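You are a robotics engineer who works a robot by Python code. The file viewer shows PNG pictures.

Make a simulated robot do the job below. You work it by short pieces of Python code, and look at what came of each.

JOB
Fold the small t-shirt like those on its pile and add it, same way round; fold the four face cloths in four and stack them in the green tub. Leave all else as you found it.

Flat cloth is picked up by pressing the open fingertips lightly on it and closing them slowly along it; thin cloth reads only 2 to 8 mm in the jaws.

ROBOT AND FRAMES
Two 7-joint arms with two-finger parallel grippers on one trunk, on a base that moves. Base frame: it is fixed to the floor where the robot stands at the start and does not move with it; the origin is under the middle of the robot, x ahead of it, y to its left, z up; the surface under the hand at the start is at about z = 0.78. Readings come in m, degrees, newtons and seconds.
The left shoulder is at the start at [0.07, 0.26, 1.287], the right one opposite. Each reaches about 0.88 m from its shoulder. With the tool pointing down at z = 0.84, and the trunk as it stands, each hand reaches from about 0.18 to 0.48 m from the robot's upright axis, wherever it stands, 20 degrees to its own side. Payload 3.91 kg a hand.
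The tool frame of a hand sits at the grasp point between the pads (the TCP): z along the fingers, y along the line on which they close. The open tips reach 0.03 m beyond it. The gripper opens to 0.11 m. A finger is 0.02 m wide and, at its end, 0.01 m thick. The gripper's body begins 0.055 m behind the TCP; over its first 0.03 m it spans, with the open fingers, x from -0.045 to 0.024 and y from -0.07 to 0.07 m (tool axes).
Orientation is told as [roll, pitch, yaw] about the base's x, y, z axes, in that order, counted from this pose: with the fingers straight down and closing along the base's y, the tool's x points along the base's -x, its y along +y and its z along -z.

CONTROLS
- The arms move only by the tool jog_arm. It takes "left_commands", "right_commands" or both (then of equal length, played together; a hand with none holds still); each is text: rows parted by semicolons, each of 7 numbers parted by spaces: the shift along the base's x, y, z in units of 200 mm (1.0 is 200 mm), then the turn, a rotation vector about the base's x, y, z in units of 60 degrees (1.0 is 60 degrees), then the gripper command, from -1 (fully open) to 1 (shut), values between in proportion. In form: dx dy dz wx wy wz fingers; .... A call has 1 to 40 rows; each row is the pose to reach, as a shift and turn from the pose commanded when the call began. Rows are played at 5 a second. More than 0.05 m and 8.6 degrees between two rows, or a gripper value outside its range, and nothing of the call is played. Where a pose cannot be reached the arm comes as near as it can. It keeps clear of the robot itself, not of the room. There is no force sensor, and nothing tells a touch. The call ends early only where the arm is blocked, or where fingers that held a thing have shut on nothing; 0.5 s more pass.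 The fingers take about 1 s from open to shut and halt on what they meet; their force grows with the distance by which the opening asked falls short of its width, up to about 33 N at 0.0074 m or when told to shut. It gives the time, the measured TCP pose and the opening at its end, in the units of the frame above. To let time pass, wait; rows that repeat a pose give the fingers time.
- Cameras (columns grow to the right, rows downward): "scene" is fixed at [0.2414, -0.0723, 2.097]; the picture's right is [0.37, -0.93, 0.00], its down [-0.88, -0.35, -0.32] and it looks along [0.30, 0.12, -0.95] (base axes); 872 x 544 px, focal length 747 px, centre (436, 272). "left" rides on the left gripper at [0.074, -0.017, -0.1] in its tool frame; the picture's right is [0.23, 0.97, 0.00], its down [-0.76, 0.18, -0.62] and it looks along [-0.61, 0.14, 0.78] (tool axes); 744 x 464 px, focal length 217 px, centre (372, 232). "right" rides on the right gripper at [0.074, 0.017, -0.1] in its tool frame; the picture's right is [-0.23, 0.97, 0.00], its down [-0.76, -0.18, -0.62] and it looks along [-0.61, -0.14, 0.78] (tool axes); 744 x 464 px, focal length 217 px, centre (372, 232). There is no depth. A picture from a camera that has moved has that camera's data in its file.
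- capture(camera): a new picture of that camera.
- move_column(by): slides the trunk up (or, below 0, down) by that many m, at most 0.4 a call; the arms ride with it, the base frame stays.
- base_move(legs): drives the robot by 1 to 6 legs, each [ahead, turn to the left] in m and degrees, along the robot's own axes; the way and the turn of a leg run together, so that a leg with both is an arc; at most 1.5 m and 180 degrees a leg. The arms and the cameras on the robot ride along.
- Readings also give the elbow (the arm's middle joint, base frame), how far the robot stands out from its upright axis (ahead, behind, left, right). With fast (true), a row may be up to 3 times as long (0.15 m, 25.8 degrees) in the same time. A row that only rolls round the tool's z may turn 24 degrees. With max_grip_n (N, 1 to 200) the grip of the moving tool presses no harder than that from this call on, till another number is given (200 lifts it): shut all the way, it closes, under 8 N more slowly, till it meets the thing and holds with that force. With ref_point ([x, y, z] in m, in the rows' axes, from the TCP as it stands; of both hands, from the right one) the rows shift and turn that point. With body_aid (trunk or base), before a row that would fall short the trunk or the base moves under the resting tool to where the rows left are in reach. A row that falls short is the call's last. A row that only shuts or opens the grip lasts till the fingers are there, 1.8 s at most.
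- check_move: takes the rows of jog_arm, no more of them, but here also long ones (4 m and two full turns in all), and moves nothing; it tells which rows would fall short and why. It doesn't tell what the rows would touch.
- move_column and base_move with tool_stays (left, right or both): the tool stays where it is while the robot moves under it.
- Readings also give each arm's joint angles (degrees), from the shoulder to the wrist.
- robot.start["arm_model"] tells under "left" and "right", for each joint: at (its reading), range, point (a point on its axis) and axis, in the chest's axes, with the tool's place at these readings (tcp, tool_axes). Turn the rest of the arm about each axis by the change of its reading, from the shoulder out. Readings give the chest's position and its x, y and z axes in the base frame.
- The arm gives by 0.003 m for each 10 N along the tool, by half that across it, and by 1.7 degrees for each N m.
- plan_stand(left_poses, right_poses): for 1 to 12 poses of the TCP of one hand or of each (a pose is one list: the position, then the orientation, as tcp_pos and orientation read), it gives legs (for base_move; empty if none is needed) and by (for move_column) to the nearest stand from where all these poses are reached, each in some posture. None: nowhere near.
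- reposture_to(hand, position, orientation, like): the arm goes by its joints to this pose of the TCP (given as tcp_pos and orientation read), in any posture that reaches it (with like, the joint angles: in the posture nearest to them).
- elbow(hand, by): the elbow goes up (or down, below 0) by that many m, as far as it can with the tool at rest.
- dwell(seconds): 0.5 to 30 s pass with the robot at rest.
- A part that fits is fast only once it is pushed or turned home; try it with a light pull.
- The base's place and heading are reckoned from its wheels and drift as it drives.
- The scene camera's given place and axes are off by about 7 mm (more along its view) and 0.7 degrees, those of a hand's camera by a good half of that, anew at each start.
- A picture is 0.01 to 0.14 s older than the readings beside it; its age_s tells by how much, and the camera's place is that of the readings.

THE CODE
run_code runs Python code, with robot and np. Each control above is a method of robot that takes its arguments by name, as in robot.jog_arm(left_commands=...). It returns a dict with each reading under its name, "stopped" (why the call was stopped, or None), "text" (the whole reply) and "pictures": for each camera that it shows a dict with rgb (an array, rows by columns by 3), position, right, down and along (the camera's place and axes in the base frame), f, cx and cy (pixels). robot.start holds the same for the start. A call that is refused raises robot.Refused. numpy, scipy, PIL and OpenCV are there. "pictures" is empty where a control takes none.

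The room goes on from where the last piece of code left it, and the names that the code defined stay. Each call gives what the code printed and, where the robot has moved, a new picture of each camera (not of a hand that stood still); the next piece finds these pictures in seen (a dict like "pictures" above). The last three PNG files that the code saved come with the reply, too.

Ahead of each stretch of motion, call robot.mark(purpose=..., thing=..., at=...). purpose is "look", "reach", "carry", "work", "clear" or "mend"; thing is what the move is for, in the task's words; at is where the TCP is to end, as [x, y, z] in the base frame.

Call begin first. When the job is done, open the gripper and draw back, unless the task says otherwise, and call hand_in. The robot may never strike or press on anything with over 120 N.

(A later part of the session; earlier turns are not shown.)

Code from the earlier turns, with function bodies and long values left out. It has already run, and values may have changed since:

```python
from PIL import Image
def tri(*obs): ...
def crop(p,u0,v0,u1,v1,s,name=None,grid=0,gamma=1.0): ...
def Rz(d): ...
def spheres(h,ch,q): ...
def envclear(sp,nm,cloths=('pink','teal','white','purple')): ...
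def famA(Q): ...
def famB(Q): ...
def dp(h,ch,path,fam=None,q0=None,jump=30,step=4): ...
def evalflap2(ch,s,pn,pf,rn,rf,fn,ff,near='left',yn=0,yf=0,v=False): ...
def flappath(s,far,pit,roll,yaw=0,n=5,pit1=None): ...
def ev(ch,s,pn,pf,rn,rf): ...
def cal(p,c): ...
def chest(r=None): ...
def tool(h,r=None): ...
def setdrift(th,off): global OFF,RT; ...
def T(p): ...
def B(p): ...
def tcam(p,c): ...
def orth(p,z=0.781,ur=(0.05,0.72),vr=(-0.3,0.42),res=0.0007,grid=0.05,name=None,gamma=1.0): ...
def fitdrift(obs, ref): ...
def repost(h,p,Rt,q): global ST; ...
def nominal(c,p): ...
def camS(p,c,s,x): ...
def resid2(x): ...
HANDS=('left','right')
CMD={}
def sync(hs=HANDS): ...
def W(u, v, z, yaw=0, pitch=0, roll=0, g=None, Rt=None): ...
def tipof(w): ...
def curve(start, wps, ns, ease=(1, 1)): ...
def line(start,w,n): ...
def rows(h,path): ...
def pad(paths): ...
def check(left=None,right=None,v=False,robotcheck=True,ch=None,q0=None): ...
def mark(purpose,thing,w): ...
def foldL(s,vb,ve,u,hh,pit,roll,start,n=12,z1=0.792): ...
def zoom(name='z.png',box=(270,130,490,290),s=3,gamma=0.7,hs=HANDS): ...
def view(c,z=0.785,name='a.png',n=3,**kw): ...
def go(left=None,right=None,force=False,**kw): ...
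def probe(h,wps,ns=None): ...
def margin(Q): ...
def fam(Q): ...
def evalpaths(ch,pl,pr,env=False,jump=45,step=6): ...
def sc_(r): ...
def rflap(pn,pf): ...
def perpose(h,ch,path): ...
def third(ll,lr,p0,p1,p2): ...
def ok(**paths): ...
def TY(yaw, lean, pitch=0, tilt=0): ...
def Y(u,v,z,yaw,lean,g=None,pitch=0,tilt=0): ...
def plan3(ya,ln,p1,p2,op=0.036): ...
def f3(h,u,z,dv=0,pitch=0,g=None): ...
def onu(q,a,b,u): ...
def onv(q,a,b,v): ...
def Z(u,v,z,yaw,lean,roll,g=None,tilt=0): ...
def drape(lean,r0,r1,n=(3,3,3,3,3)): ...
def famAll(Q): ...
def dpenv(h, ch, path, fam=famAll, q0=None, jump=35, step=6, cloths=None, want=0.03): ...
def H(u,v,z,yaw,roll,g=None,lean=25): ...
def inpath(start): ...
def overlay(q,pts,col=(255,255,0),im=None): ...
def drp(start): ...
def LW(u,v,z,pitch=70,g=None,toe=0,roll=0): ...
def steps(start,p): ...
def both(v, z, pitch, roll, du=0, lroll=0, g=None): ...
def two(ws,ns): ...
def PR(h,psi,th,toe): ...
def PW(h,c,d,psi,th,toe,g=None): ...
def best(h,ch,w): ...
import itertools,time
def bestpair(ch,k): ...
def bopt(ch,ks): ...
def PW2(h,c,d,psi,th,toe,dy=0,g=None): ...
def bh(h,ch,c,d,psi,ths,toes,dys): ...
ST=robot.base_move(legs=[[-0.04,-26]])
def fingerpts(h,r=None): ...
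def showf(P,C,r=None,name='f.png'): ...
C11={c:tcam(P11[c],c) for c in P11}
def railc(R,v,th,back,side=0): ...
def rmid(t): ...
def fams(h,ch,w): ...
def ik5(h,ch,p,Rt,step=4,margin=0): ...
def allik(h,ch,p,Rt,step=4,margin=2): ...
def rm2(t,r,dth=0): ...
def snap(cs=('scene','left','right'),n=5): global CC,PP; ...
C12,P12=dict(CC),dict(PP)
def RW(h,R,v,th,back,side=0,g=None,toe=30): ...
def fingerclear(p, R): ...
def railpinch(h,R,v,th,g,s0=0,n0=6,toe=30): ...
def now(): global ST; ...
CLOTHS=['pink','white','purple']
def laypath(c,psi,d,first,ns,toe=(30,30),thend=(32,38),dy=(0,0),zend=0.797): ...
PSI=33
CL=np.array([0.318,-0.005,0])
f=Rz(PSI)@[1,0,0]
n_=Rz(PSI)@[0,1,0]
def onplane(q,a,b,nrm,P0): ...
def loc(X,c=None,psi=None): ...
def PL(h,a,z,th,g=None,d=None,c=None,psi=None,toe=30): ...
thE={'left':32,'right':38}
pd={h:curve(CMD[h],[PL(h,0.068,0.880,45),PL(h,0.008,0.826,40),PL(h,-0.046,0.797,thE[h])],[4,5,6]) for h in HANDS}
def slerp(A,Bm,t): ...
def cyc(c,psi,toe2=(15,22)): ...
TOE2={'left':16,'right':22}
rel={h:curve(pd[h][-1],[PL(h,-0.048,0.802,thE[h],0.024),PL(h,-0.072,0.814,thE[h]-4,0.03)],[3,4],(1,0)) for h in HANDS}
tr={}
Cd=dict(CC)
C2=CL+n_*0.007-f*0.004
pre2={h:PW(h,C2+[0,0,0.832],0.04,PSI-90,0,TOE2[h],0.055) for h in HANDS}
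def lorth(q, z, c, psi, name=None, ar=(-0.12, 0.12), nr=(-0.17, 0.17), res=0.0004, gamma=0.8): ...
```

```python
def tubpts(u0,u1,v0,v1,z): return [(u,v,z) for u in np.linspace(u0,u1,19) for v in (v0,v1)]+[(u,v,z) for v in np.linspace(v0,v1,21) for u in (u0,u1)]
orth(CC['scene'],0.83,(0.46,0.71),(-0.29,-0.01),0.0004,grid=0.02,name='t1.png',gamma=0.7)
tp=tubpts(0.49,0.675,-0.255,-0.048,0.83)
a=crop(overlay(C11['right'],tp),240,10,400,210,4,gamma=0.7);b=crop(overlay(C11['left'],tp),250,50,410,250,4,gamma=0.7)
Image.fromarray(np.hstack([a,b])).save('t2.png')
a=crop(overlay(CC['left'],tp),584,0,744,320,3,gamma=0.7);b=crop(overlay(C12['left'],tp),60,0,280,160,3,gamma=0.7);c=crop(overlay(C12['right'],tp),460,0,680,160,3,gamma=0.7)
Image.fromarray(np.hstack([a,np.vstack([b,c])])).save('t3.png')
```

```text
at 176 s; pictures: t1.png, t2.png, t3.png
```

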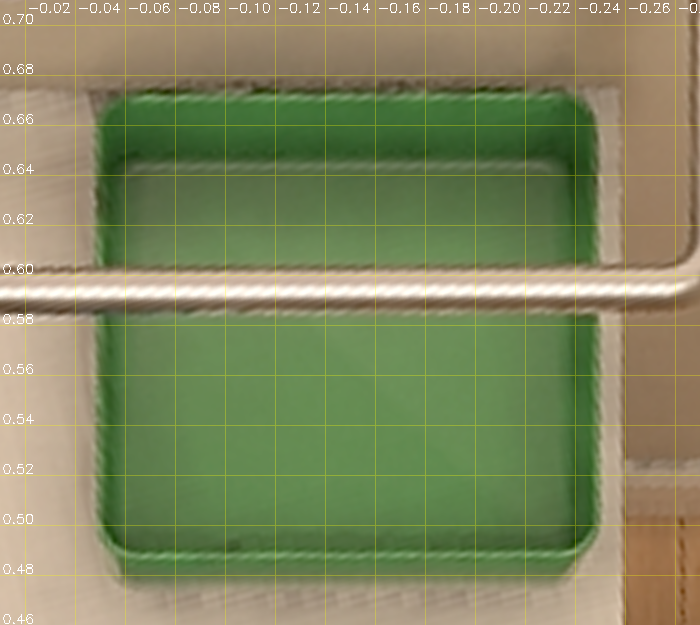

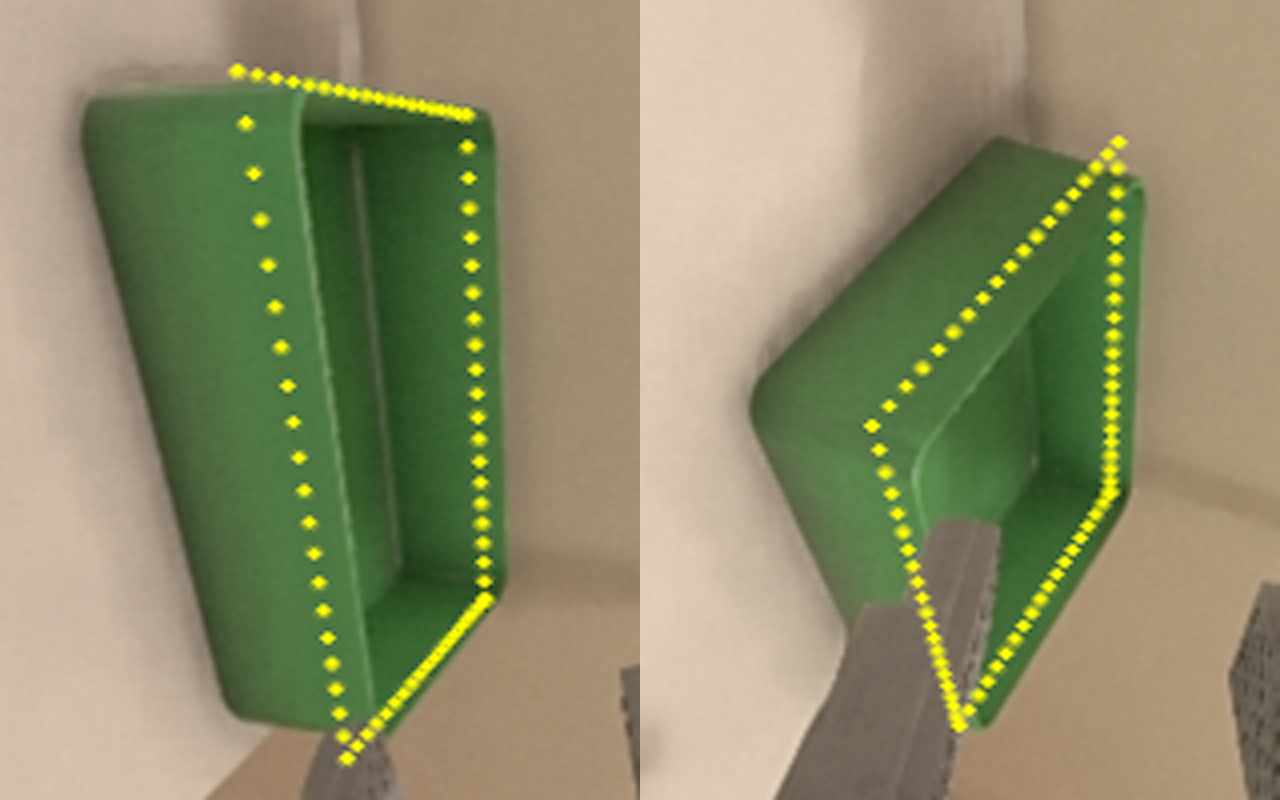

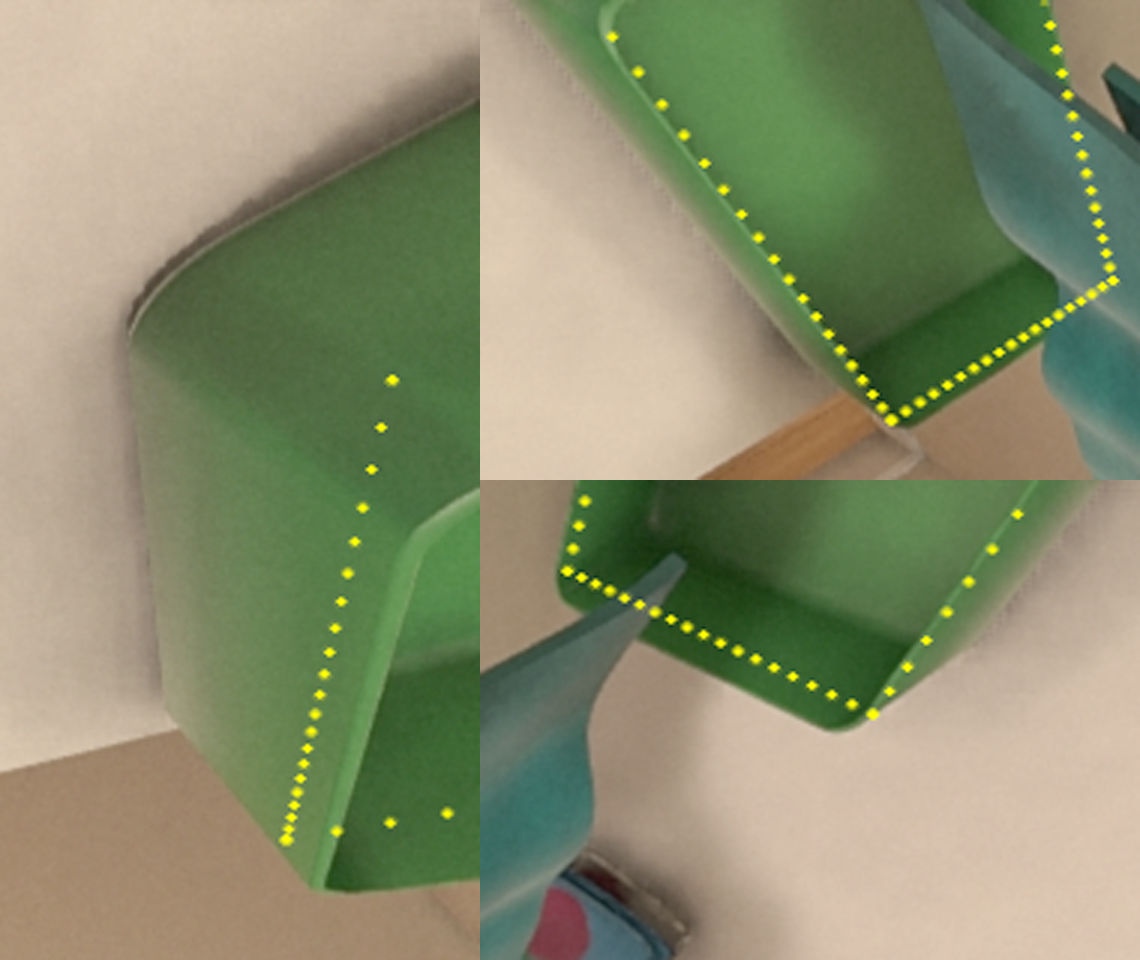

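```python
zr=0.849
orth(CC['scene'],zr,(0.46,0.71),(-0.29,-0.01),0.0004,grid=0.02,name='t1.png',gamma=0.7)
tp=tubpts(0.485,0.666,-0.246,-0.049,zr)
a=crop(overlay(C11['right'],tp),240,10,400,210,4,gamma=0.7);b=crop(overlay(C11['left'],tp),250,50,410,250,4,gamma=0.7)
Image.fromarray(np.hstack([a,b])).save('t2.png')
a=crop(overlay(CC['left'],tp),584,0,744,320,3,gamma=0.7);b=crop(overlay(C12['left'],tp),60,0,280,160,3,gamma=0.7);c=crop(overlay(C12['right'],tp),460,0,680,160,3,gamma=0.7)
Image.fromarray(np.hstack([a,np.vstack([b,c])])).save('t3.png')
```

```text
at 176 s; pictures: t1.png, t2.png, t3.png
```

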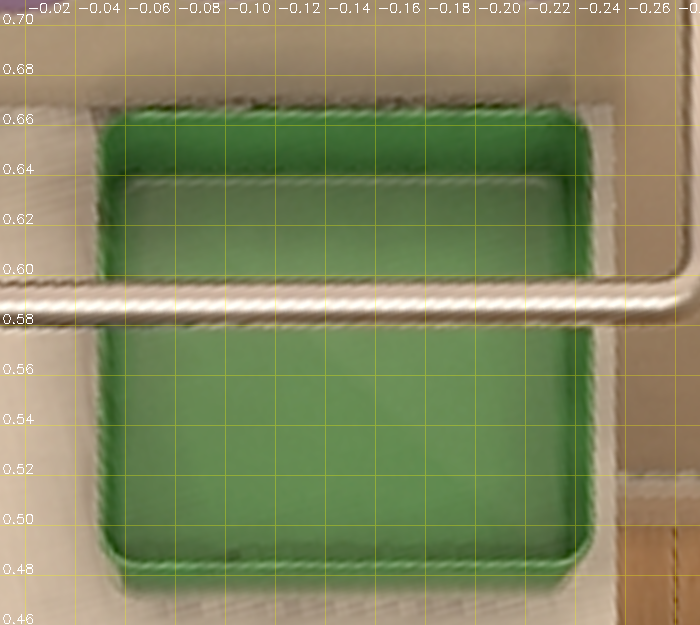

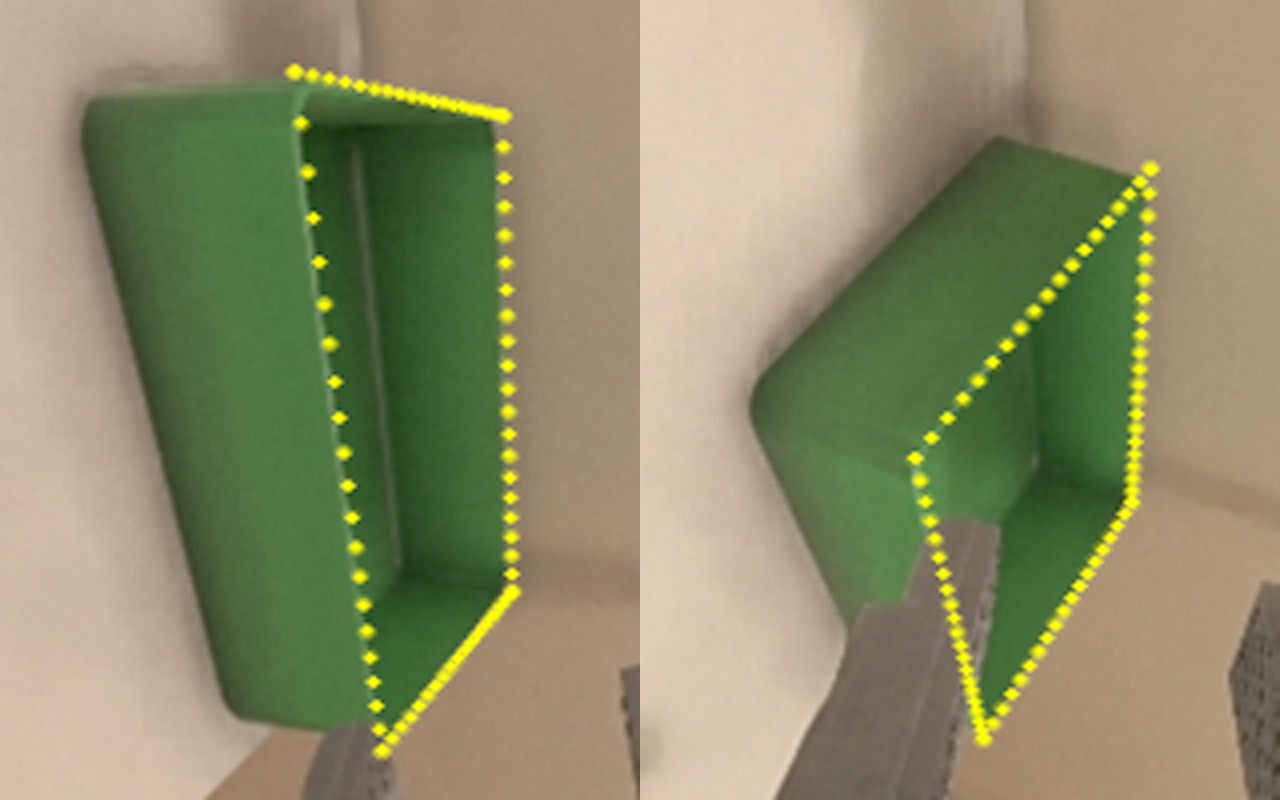

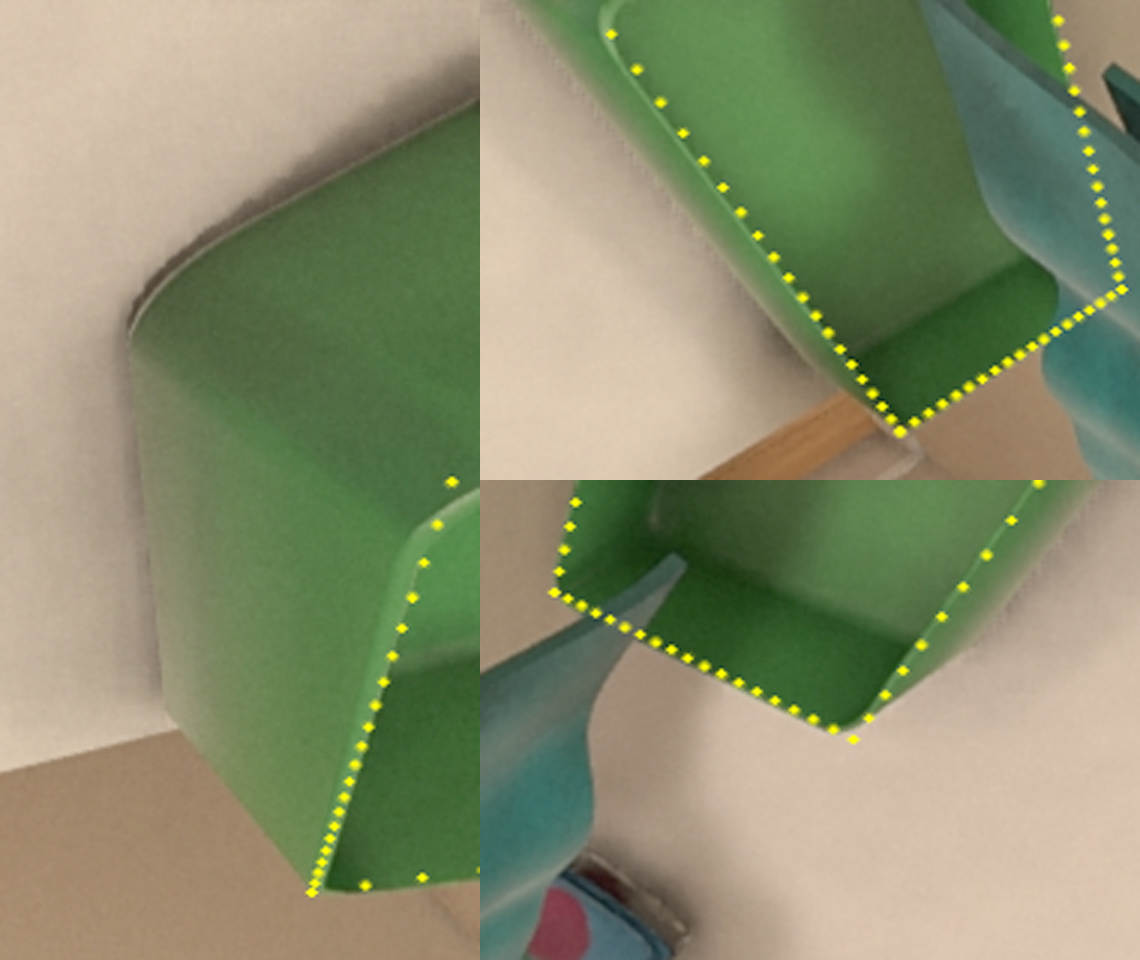

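```python
TUB=(0.484,0.665,-0.246,-0.049,0.849);TV=-0.1475
def grip_pts(h,w):
    g=max(w[2],0.01)/2;P=[]
    for s in (1,-1):
        for z in np.arange(-0.055,0.031,0.005):
            for x in (-0.011,0.011):
                for y in (0,0.01 if z>0.006 else 0.02): P.append([x,s*(g+y),z])
    for z in (-0.055,-0.07,-0.085,-0.11):
        for x in np.linspace(-0.045,0.024,8):
            for y in np.linspace(-0.07,0.07,15): P.append([x,y,z])
    s=-1 if h=='left' else 1
    for dx in (-0.02,0.02):
        for dy in (-0.02,0.02):
            for dz in (-0.03,0.01): P.append([0.074+dx,0.017*s+dy,-0.1+dz])
    return w[0]+np.array(P)@w[1].T
def tubclear(h,path):
    u0,u1,v0,v1,zr=TUB;o=[]
    for w in path:
        X=grip_pts(h,w);d=[]
        for lo,hi in (([u0,v0,0.78],[u0+0.004,v1,zr]),([u1-0.004,v0,0.78],[u1,v1,zr]),([u0,v0,0.78],[u1,v0+0.004,zr]),([u0,v1-0.004,0.78],[u1,v1,zr])):
            d.append(np.linalg.norm(np.maximum(np.maximum(np.array(lo)-X,X-np.array(hi)),0),axis=1).min())
        o.append(min(d))
    return np.round(o,3)
def pinch2(c,psi,d,zedge=0.7825,g0=0.055,n0=5):
    out={}
    for h in HANDS:
        z=zedge+0.01*np.sin(np.radians(TOE2[h]));w=PW(h,[c[0],c[1],z],d,psi,0,TOE2[h],g0)
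        p=curve(CMD[h],[w],[n0]);p+=line(p[-1],(w[0],w[1],0.012),7);p+=[(w[0]+[0,0,0.001],w[1],0.0)]*2
        out[h]=p
    return out
def totub(start,c,psi,d,hz=0.783):
    c=np.array([c[0],c[1],0]);out={}
    for h in HANDS:
        t=TOE2[h]
        out[h]=curve(start[h],[PW(h,c+[0.005,-0.005,0.85],d,psi+5,6,t),PW(h,(0.385,-0.07,0.945),d,-26,36,t),PW(h,(0.49,-0.135,0.972),d,-5,56,t),PW(h,(0.60,TV,0.955),d,0,56,t)],[6,7,6,6])
    return out
C3=C2-n_*0.003+f*0.002;D2=0.039
p2=pinch2(C3,PSI-90,D2);tt=totub({h:p2[h][-1] for h in HANDS},C3,PSI-90,D2)
Q=check(p2['left']+tt['left'],p2['right']+tt['right'])
for h in HANDS: print(h,tubclear(h,tt[h]).min(),tubclear(h,[PW(h,(u,TV,z),D2,0,th,TOE2[h],g) for u,z,th,g in ((0.535,0.812,22,0),(0.535,0.82,22,0),(0.54,0.815,28,0),(0.545,0.815,30,0),(0.54,0.82,35,0),(0.543,0.82,22,0.03))]))
```

```text
left 39 rows, step 0.024 6.9 margin 18 env (0.007, 'pink', 'j5', 0) end [  82.   -3. -115.   68.  -22.  -42.   48.]
right no path at row 30
every row is in reach
left 0.071 [0.005 0.008 0.005 0.008 0.001 0.005]
right 0.087 [0.005 0.008 0.005 0.008 0.002 0.005]
at 176 s; pictures: scene
```

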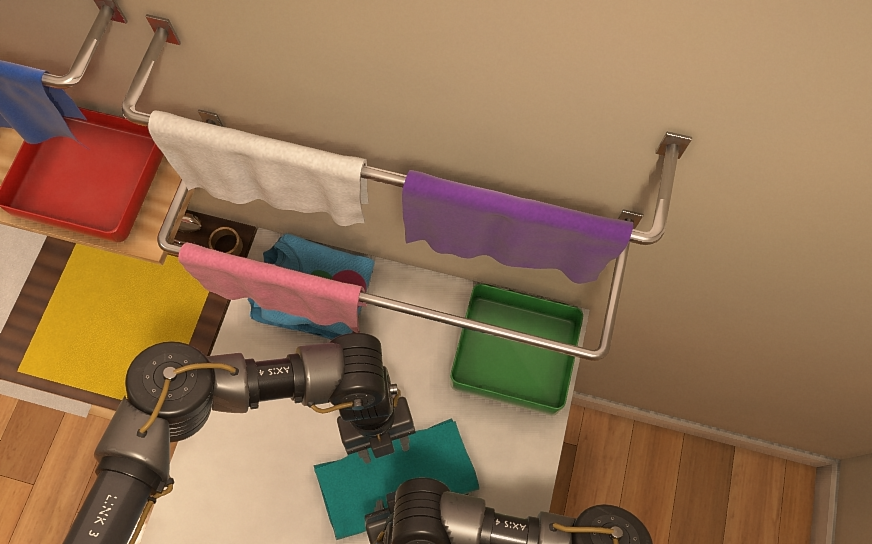

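```python
ch=chest()
for i in range(0,25,2):
    w=tt['right'][i];print(i,tipof(w).round(3),fams('right',ch,w)[:3])
Qr,m=dp('right',ch,[w[:2] for w in tt['right'][:15]],lambda Q:Q[:,6]>100,np.array(ST['right_joint angles']),step=2);print(m,Qr.round(0) if Qr is not None else None)
```

```text
0 [ 0.282 -0.024  0.79 ] [(25, [67, 7, -112, 105, -58, -48, 146], (125, 166)), (18, [4, 3, -48, 108, 21, -87, -6], (-54, 74))]
2 [ 0.283 -0.026  0.81 ] [(23, [10, 5, -57, 110, 35, -92, -12], (-40, 42)), (20, [71, 5, -114, 108, -62, -47, 152], (140, 168))]
4 [ 0.286 -0.03   0.837] [(18, [7, 3, -45, 114, 0, -96, 9], (-27, 27)), (14, [75, 3, -114, 112, -68, -45, 158], (152, 171))]
6 [ 0.293 -0.036  0.863] [(14, [11, 5, -48, 118, 0, -101, 7], (-20, 20)), (10, [79, 1, -114, 115, -74, -44, 162], (159, 171))]
8 [ 0.311 -0.055  0.894] [(11, [16, 8, -51, 121, 0, -104, 3], (-18, 13)), (8, [88, -3, -121, 119, -74, -43, 164], (162, 170))]
10 [ 0.338 -0.08   0.924] [(12, [21, 14, -54, 125, 0, -103, -5], (-20, 5)), (11, [96, -6, -129, 123, -72, -45, 161], (159, 164))]
12 [ 0.368 -0.105  0.945] [(17, [44, 25, -87, 126, 42, -97, -23], (-30, -2)), (13, [99, -4, -134, 125, -70, -53, 152], (150, 154))]
14 [ 0.403 -0.131  0.958] [(19, [94, 12, -127, 125, -64, -65, 121], (114, 128)), (19, [39, 27, -82, 125, 64, -85, -59], (-65, 5))]
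16 [ 0.445 -0.158  0.968] [(22, [9, 5, -9, 122, -35, -70, -40], (-54, 52))]
18 [ 0.487 -0.174  0.972] [(29, [15, 9, -6, 114, -44, -60, -36], (-50, 34))]
20 [ 0.533 -0.18   0.968] [(40, [23, 18, -16, 104, -40, -52, -30], (-56, 38))]
22 [ 0.579 -0.185  0.959] [(51, [36, 28, -37, 93, -31, -39, -20], (-68, 40))]
24 [ 0.6   -0.186  0.955] [(56, [47, 33, -55, 88, -24, -32, -11], (-74, 42))]
8.404240412442334 [[  59.   10. -101.  104.  -66.  -52.  140.]
 [  64.    8. -107.  106.  -64.  -50.  146.]
 [  69.    6. -111.  108.  -64.  -48.  151.]
 [  72.    5. -113.  110.  -66.  -46.  155.]
 [  75.    3. -114.  112.  -68.  -45.  158.]
 [  76.    3. -113.  113.  -72.  -45.  160.]
 [  79.    1. -114.  115.  -74.  -44.  162.]
 [  83.   -1. -117.  117.  -74.  -43.  163.]
 [  88.   -3. -121.  119.  -74.  -43.  164.]
 [  92.   -4. -124.  121.  -74.  -44.  163.]
 [  96.   -6. -129.  123.  -72.  -45.  161.]
 [  99.   -6. -133.  125.  -70.  -49.  157.]
 [  99.   -4. -134.  125.  -70.  -53.  152.]
 [  98.    2. -132.  125.  -70.  -58.  142.]
 [  94.   12. -127.  125.  -64.  -65.  121.]]
at 176 s; pictures: none, as the robot has not moved
```

```python
rng=np.random.default_rng(1)
def totub2(start,c,psi,d,x,ns=(6,7,7,6)):
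    c=np.array([c[0],c[1],0]);out={}
    for h in HANDS:
        t=TOE2[h]
        out[h]=curve(start[h],[PW(h,c+[x[0],x[1],0.85],d,psi+x[2],x[3],t),PW(h,(x[4],x[5],x[6]),d,x[7],x[8],t),PW(h,(0.485,x[9],0.97),d,x[10],x[11],t),PW(h,(0.60,TV,0.955),d,0,56,t)],list(ns))
    return out
def score(tt,q0s,cl=None):
    s=0;info=[]
    for h in ('right','left'):
        qs=np.array(q0s[h]);Q,m=dp(h,ch,[w[:2] for w in tt[h]],lambda Q:np.abs(Q-qs).max(1)<28,qs,step=4,jump=45)
        if Q is None: return 1e9,None
        j=np.abs(np.diff(Q,axis=0)).max();e=min(envclear(*spheres(h,ch,q),CLOTHS if cl is None else cl)[0] for q in Q[::2])
        s+=max(0,j-12)**2*0.3+max(0,16-m)**2+(max(0,0.02-e)*600)**2;info.append((round(j),round(m),e))
    return s,info
st={h:p2[h][-1] for h in HANDS};q0s={h:ST[h+'_joint angles'] for h in HANDS}
x0=np.array([0.005,-0.005,5,6,0.385,-0.07,0.945,-26,36,-0.135,-5,56]);sg=np.array([0.01,0.01,6,5,0.025,0.035,0.012,10,10,0.025,7,6])
lo=np.array([-0.02,-0.03,0,0,0.33,-0.15,0.925,-45,10,-0.19,-25,35]);hi=np.array([0.03,0.03,22,20,0.42,0.03,0.96,5,55,-0.06,15,70])
bs,bi=score(totub2(st,C3,PSI-90,D2,x0),q0s);bx=x0;print(bs,bi);t0=time.time()
while time.time()-t0<40:
    x=np.clip(bx+sg*rng.normal(size=12)*(rng.random(12)<0.5)*(1 if bs<1e8 else 2),lo,hi);s,i=score(totub2(st,C3,PSI-90,D2,x),q0s)
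    s+=(((x-x0)/sg)**2).sum()*0.3
    if s<bs: bs,bi,bx=s,i,x
print(bs,bi,bx.round(3))
```

```text
498.5224724344314 [(44, 8, 0.062), (8, 19, 0.001)]
99.82629798736264 [(14, 17, 0.063), (9, 19, 0.004)] [ -0.007  -0.019  22.     17.506   0.42   -0.081   0.934 -13.79   30.554  -0.141 -10.426  50.242]
at 176 s; pictures: none, as the robot has not moved
```

```python
XT=np.array([-0.007,-0.019,21,16,0.415,-0.081,0.94,-14,31,-0.141,-9,50])
tt=totub2(st,C3,PSI-90,D2,XT,(8,7,6,7));print([steps(st[h],tt[h]) for h in HANDS],score(tt,q0s))
mark('reach','teal face cloth',p2['right'][-1])
r=go(p2['left'],p2['right']);snap(n=2)
for c in HANDS: crop(PP[c],150,50,600,300,2.5,name=c+'.png',gamma=0.7)
```

```text
[(np.float64(0.023270303226782613), np.float64(4.379899023660977)), (np.float64(0.02850694546567316), np.float64(4.379899023660974))] (116.64000000000001, [(12, 17, 0.062), (7, 19, 0.002)])
left tip [0.3464 0.018  0.7889] err mm [-0.4 -0.4  2.6] deg [-0.2  0.1 -0.4] gap 0.0092 [70.7, 5.5, -104.3, 67.9, -66.3, 4.3, 5.1]
right tip [ 0.2818 -0.0232  0.7894] err mm [0.1 0.6 2. ] deg [ 0.3 -0.5 -0.2] gap 0.0108 [56.3, 10.9, -97.6, 104.1, -66.1, -54.0, 137.5]
t 182.5 chest z 1.3004
at 183 s; pictures: scene, right, left, left.png, right.png
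```

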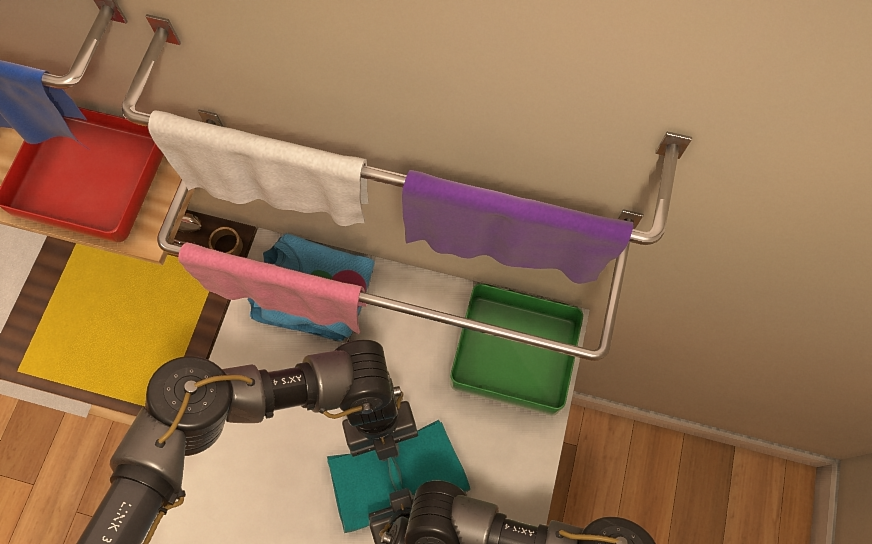

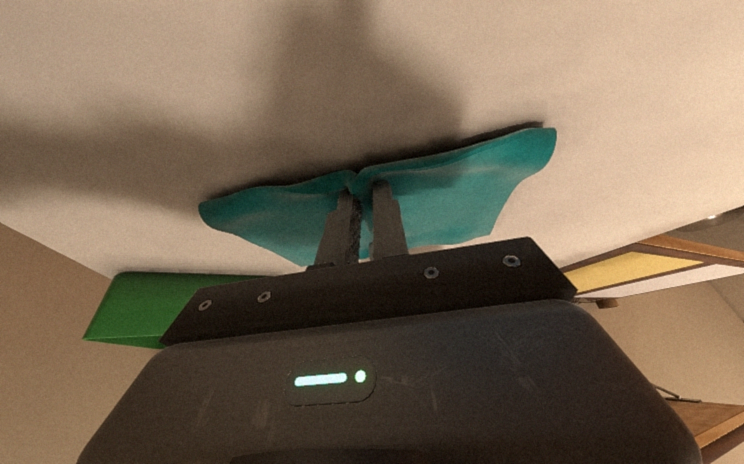

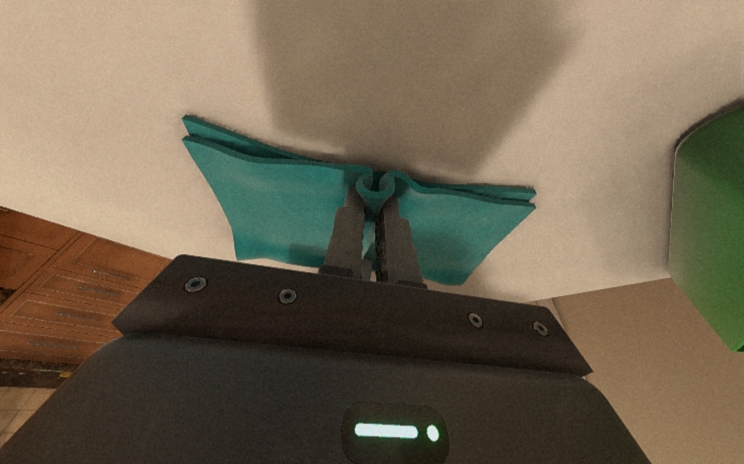

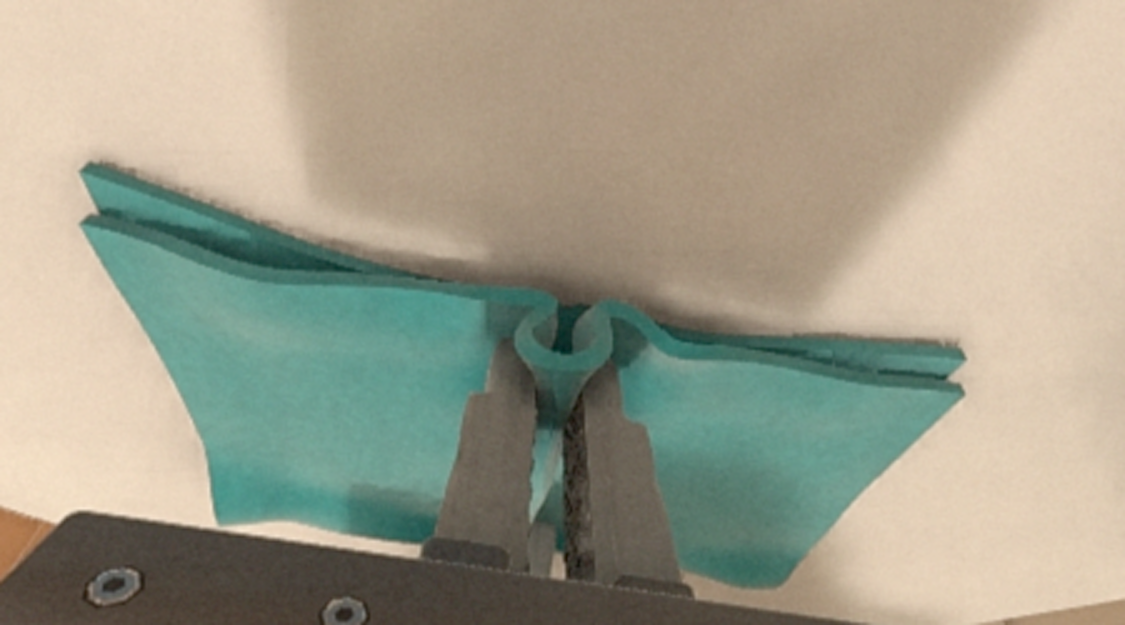

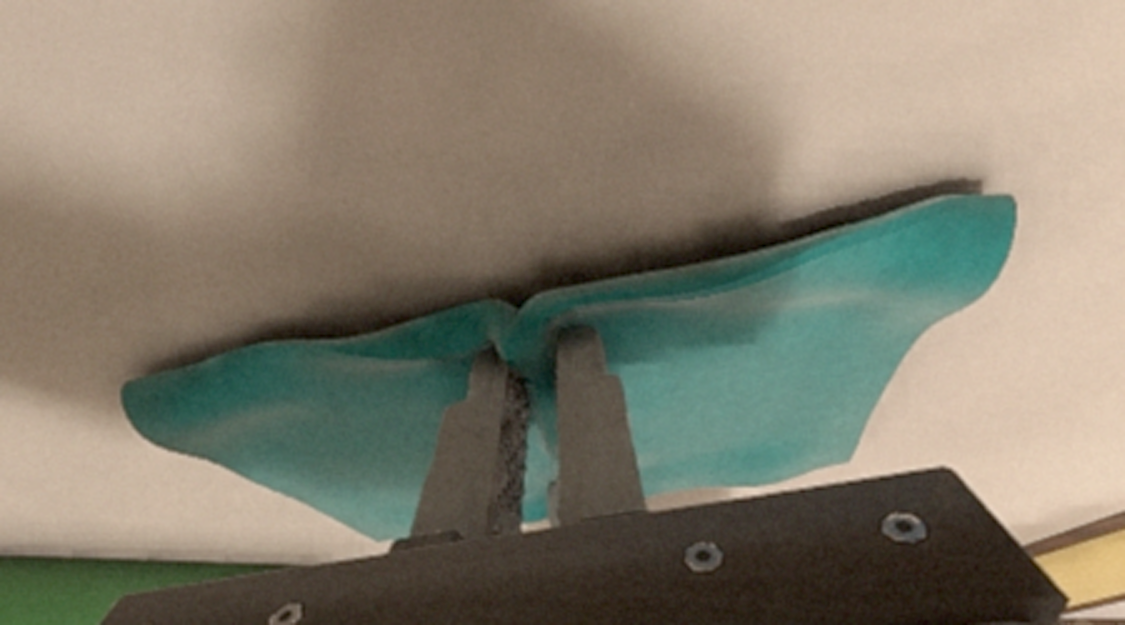

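```python
mark('carry','teal face cloth',tt['right'][-1])
r=go(tt['left'],tt['right']);snap(n=3)
for c in HANDS: crop(overlay(CC[c],tubpts(0.485,0.666,-0.246,-0.049,0.849)),120,0,620,300,2.5,name=c+'.png',gamma=0.7,grid=20)
```

```text
left tip [ 0.5998 -0.1087  0.9551] err mm [-0.1 -0.2  0.2] deg [-0.1  0.3 -0.2] gap 0.0087 [73.2, 0.9, -99.7, 68.5, -19.9, -46.4, 29.2]
right tip [ 0.5997 -0.1852  0.9552] err mm [-0.2  1.2  0.2] deg [0.  0.2 0.1] gap 0.0074 [78.6, 35.7, -111.9, 88.9, -2.2, -27.1, 20.9]
t 188.6 chest z 1.2993
at 189 s; pictures: scene, right, left, left.png, right.png
```

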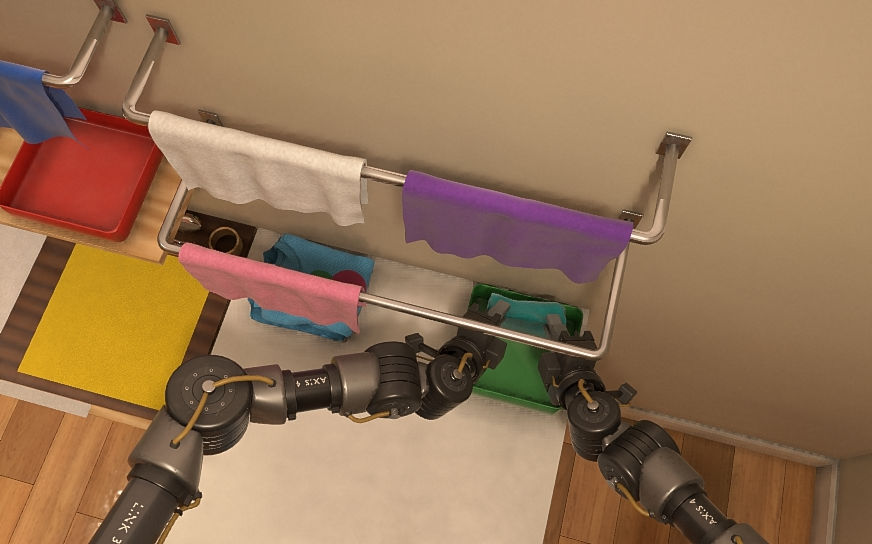

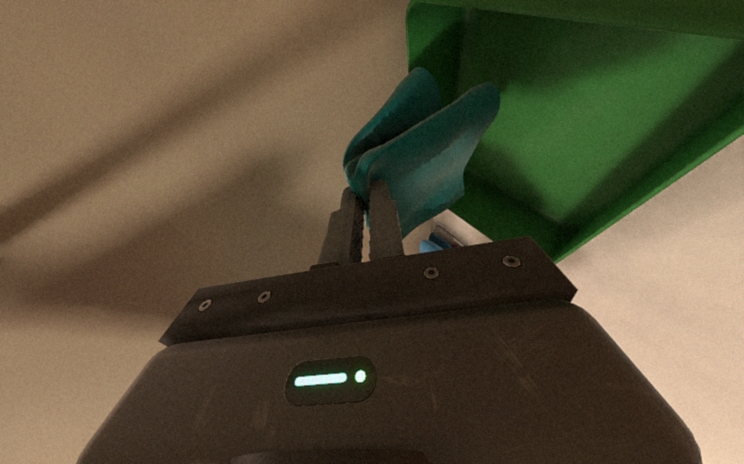

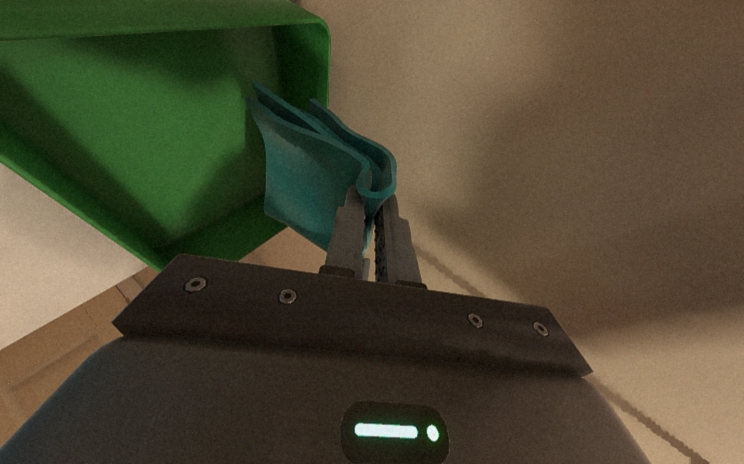

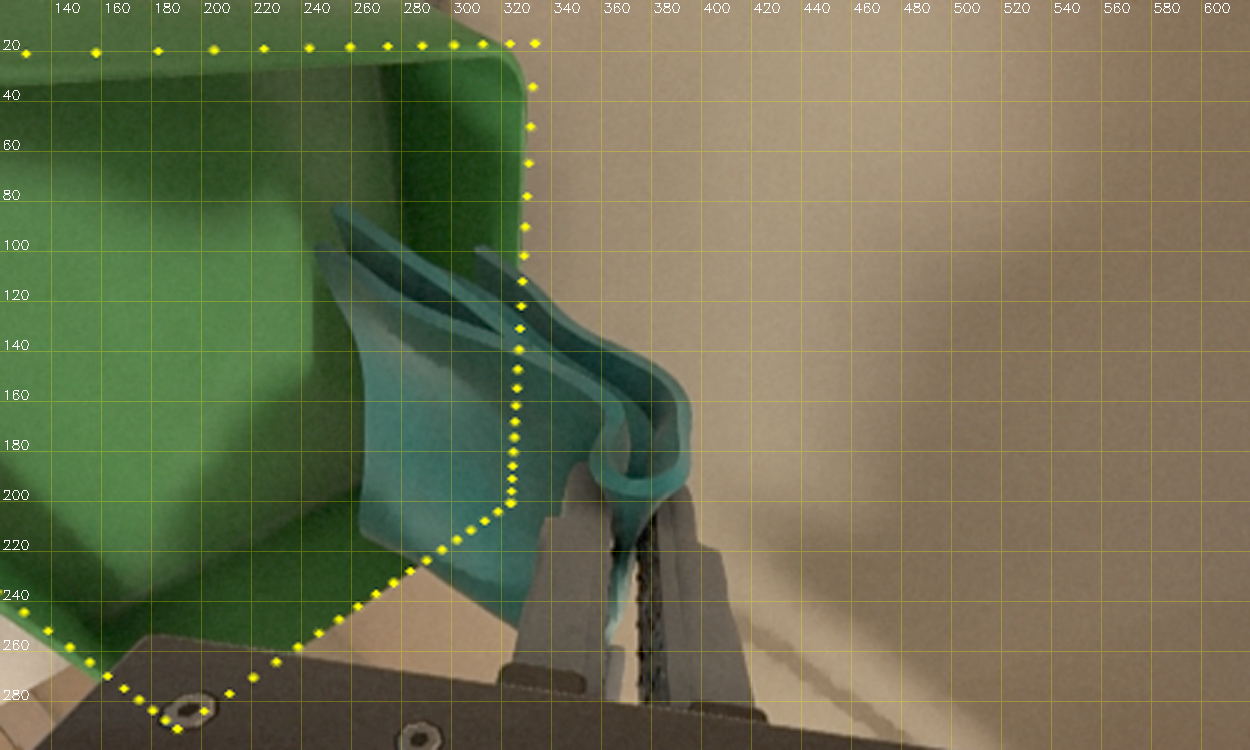

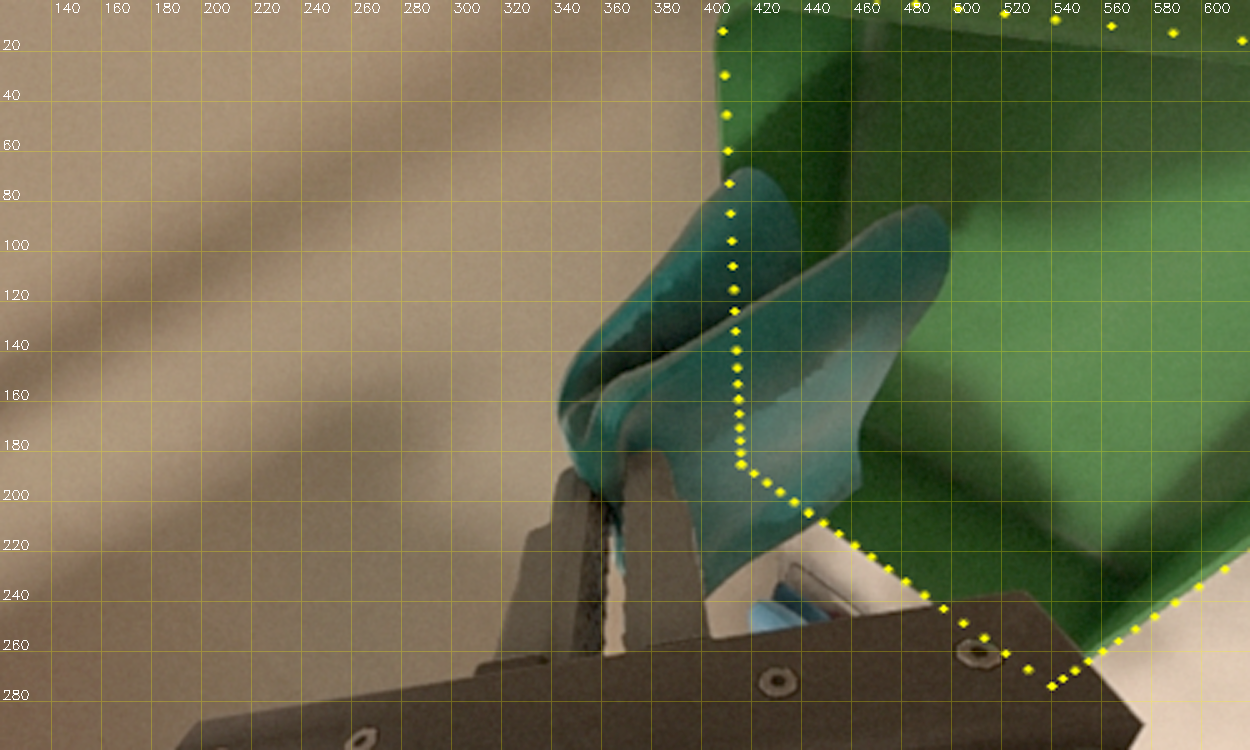

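```python
L,Rr=CC['left'],CC['right']
print('near flap left corner',tri((L,246,97),(Rr,463,194)),'near flap right',tri((L,264,213),(Rr,497,97)))
for v in (-0.08,-0.085,-0.09): print(v,[onv(L,*px,v).round(3) for px in ((246,97),(254,83),(311,99))])
for v in (-0.205,-0.21): print(v,[onv(Rr,*px,v).round(3) for px in ((497,90),(490,82),(420,67),(436,85))])
orth(CC['scene'],0.88,(0.55,0.71),(-0.26,-0.04),0.0003,grid=0.02,name='t1.png',gamma=0.7);
```

```text
near flap left corner (array([ 0.5906, -0.0894,  0.8462]), [0.002, 0.002]) near flap right (array([ 0.5806, -0.2024,  0.8491]), [0.0035, 0.0035])
-0.08 [array([ 0.58 , -0.08 ,  0.862]), array([ 0.594, -0.08 ,  0.85 ]), array([ 0.613, -0.08 ,  0.881])]
-0.085 [array([ 0.585, -0.085,  0.853]), array([ 0.6  , -0.085,  0.84 ]), array([ 0.621, -0.085,  0.874])]
-0.09 [array([ 0.589, -0.09 ,  0.844]), array([ 0.606, -0.09 ,  0.83 ]), array([ 0.628, -0.09 ,  0.866])]
-0.205 [array([ 0.586, -0.205,  0.848]), array([ 0.595, -0.205,  0.843]), array([ 0.653, -0.205,  0.851]), array([ 0.625, -0.205,  0.863])]
-0.21 [array([ 0.582, -0.21 ,  0.856]), array([ 0.591, -0.21 ,  0.851]), array([ 0.646, -0.21 ,  0.859]), array([ 0.619, -0.21 ,  0.87 ])]
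at 189 s; pictures: t1.png
```

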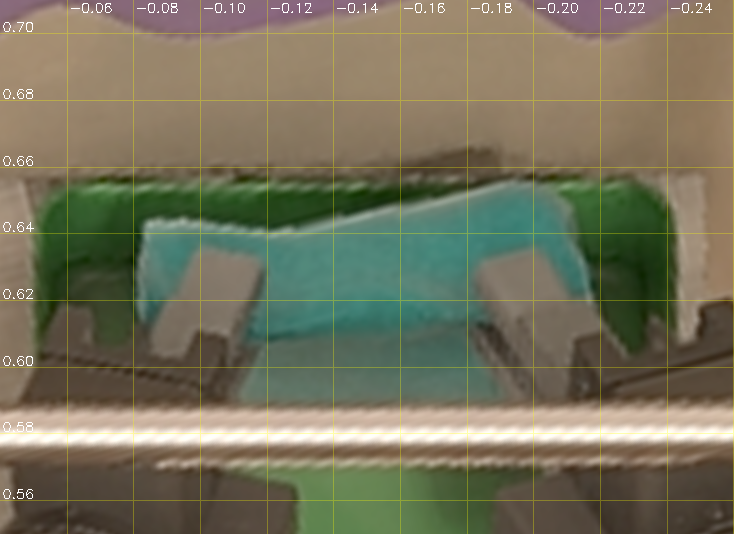

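```python
def TW(h,u,z,th,g=None,v=None,d=None,psi=0): return PW(h,(u,TV if v is None else v,z),D2 if d is None else d,psi,th,TOE2[h],g)
def tubdrape(hz,uend=0.538,zend=None,thend=24,v=None):
    zend=hz+0.036 if zend is None else zend
    return {h:curve(CMD[h],[TW(h,0.607,max(0.933,hz+0.14),58,v=v),TW(h,0.636,hz+0.121,62,v=v),TW(h,0.637,hz+0.103,60,v=v),TW(h,0.613,hz+0.092,54,v=v),TW(h,0.574,hz+0.066,40,v=v),TW(h,uend,zend,thend,v=v)],[3,4,3,3,4,6]) for h in HANDS}
td=tubdrape(0.783)
Q=check(td['left'],td['right'])
for h in HANDS: print(tubclear(h,td[h]))
```

```text
left 23 rows, step 0.012 3.8 margin 15 env (0.014, 'pink', 'j5', 20) end [ 59.  -8. -71.  41. -44. -34.  16.]
right 23 rows, step 0.012 3.8 margin 22 env (0.029, 'tub', 'body', 10) end [  80.   25. -125.   73.  -18.   -2.   47.]
arms (0.062, 'finger', 'finger', 0)
every row is in reach
[0.086 0.075 0.065 0.056 0.046 0.037 0.03  0.024 0.02  0.017 0.015 0.016 0.016 0.016 0.013 0.013 0.017 0.021 0.024 0.02  0.014 0.01  0.009]
[0.082 0.072 0.062 0.052 0.043 0.034 0.026 0.02  0.015 0.011 0.01  0.01  0.011 0.01  0.01  0.009 0.012 0.016 0.019 0.02  0.014 0.01  0.009]
at 189 s; pictures: scene
```

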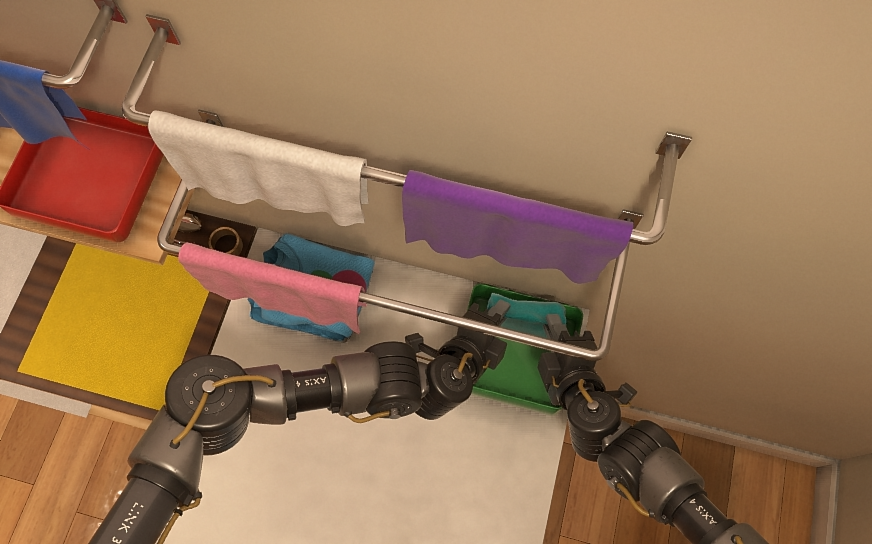

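```python
mark('carry','teal face cloth',td['right'][-1])
r=go(td['left'],td['right']);snap(n=3)
for c in HANDS: crop(PP[c],150,0,600,300,2.5,name=c+'.png',gamma=0.55,grid=20)
orth(CC['scene'],0.795,(0.46,0.71),(-0.29,-0.01),0.0004,grid=0.02,name='t1.png',gamma=0.7);
```

```text
left tip [ 0.5382 -0.1091  0.8184] err mm [ 0.2 -0.5 -0.6] deg [-0.1 -0.1 -0.3] gap 0.0084 [66.0, -8.5, -91.5, 41.4, -43.0, -20.7, 34.1]
right tip [ 0.5381 -0.1861  0.8193] err mm [0.1 0.2 0.2] deg [ 0.2 -0.1  0.2] gap 0.0066 [74.0, 27.8, -111.0, 72.4, -26.3, -4.8, 37.9]
t 193.8 chest z 1.2997
at 194 s; pictures: scene, right, left, left.png, right.png, t1.png
```

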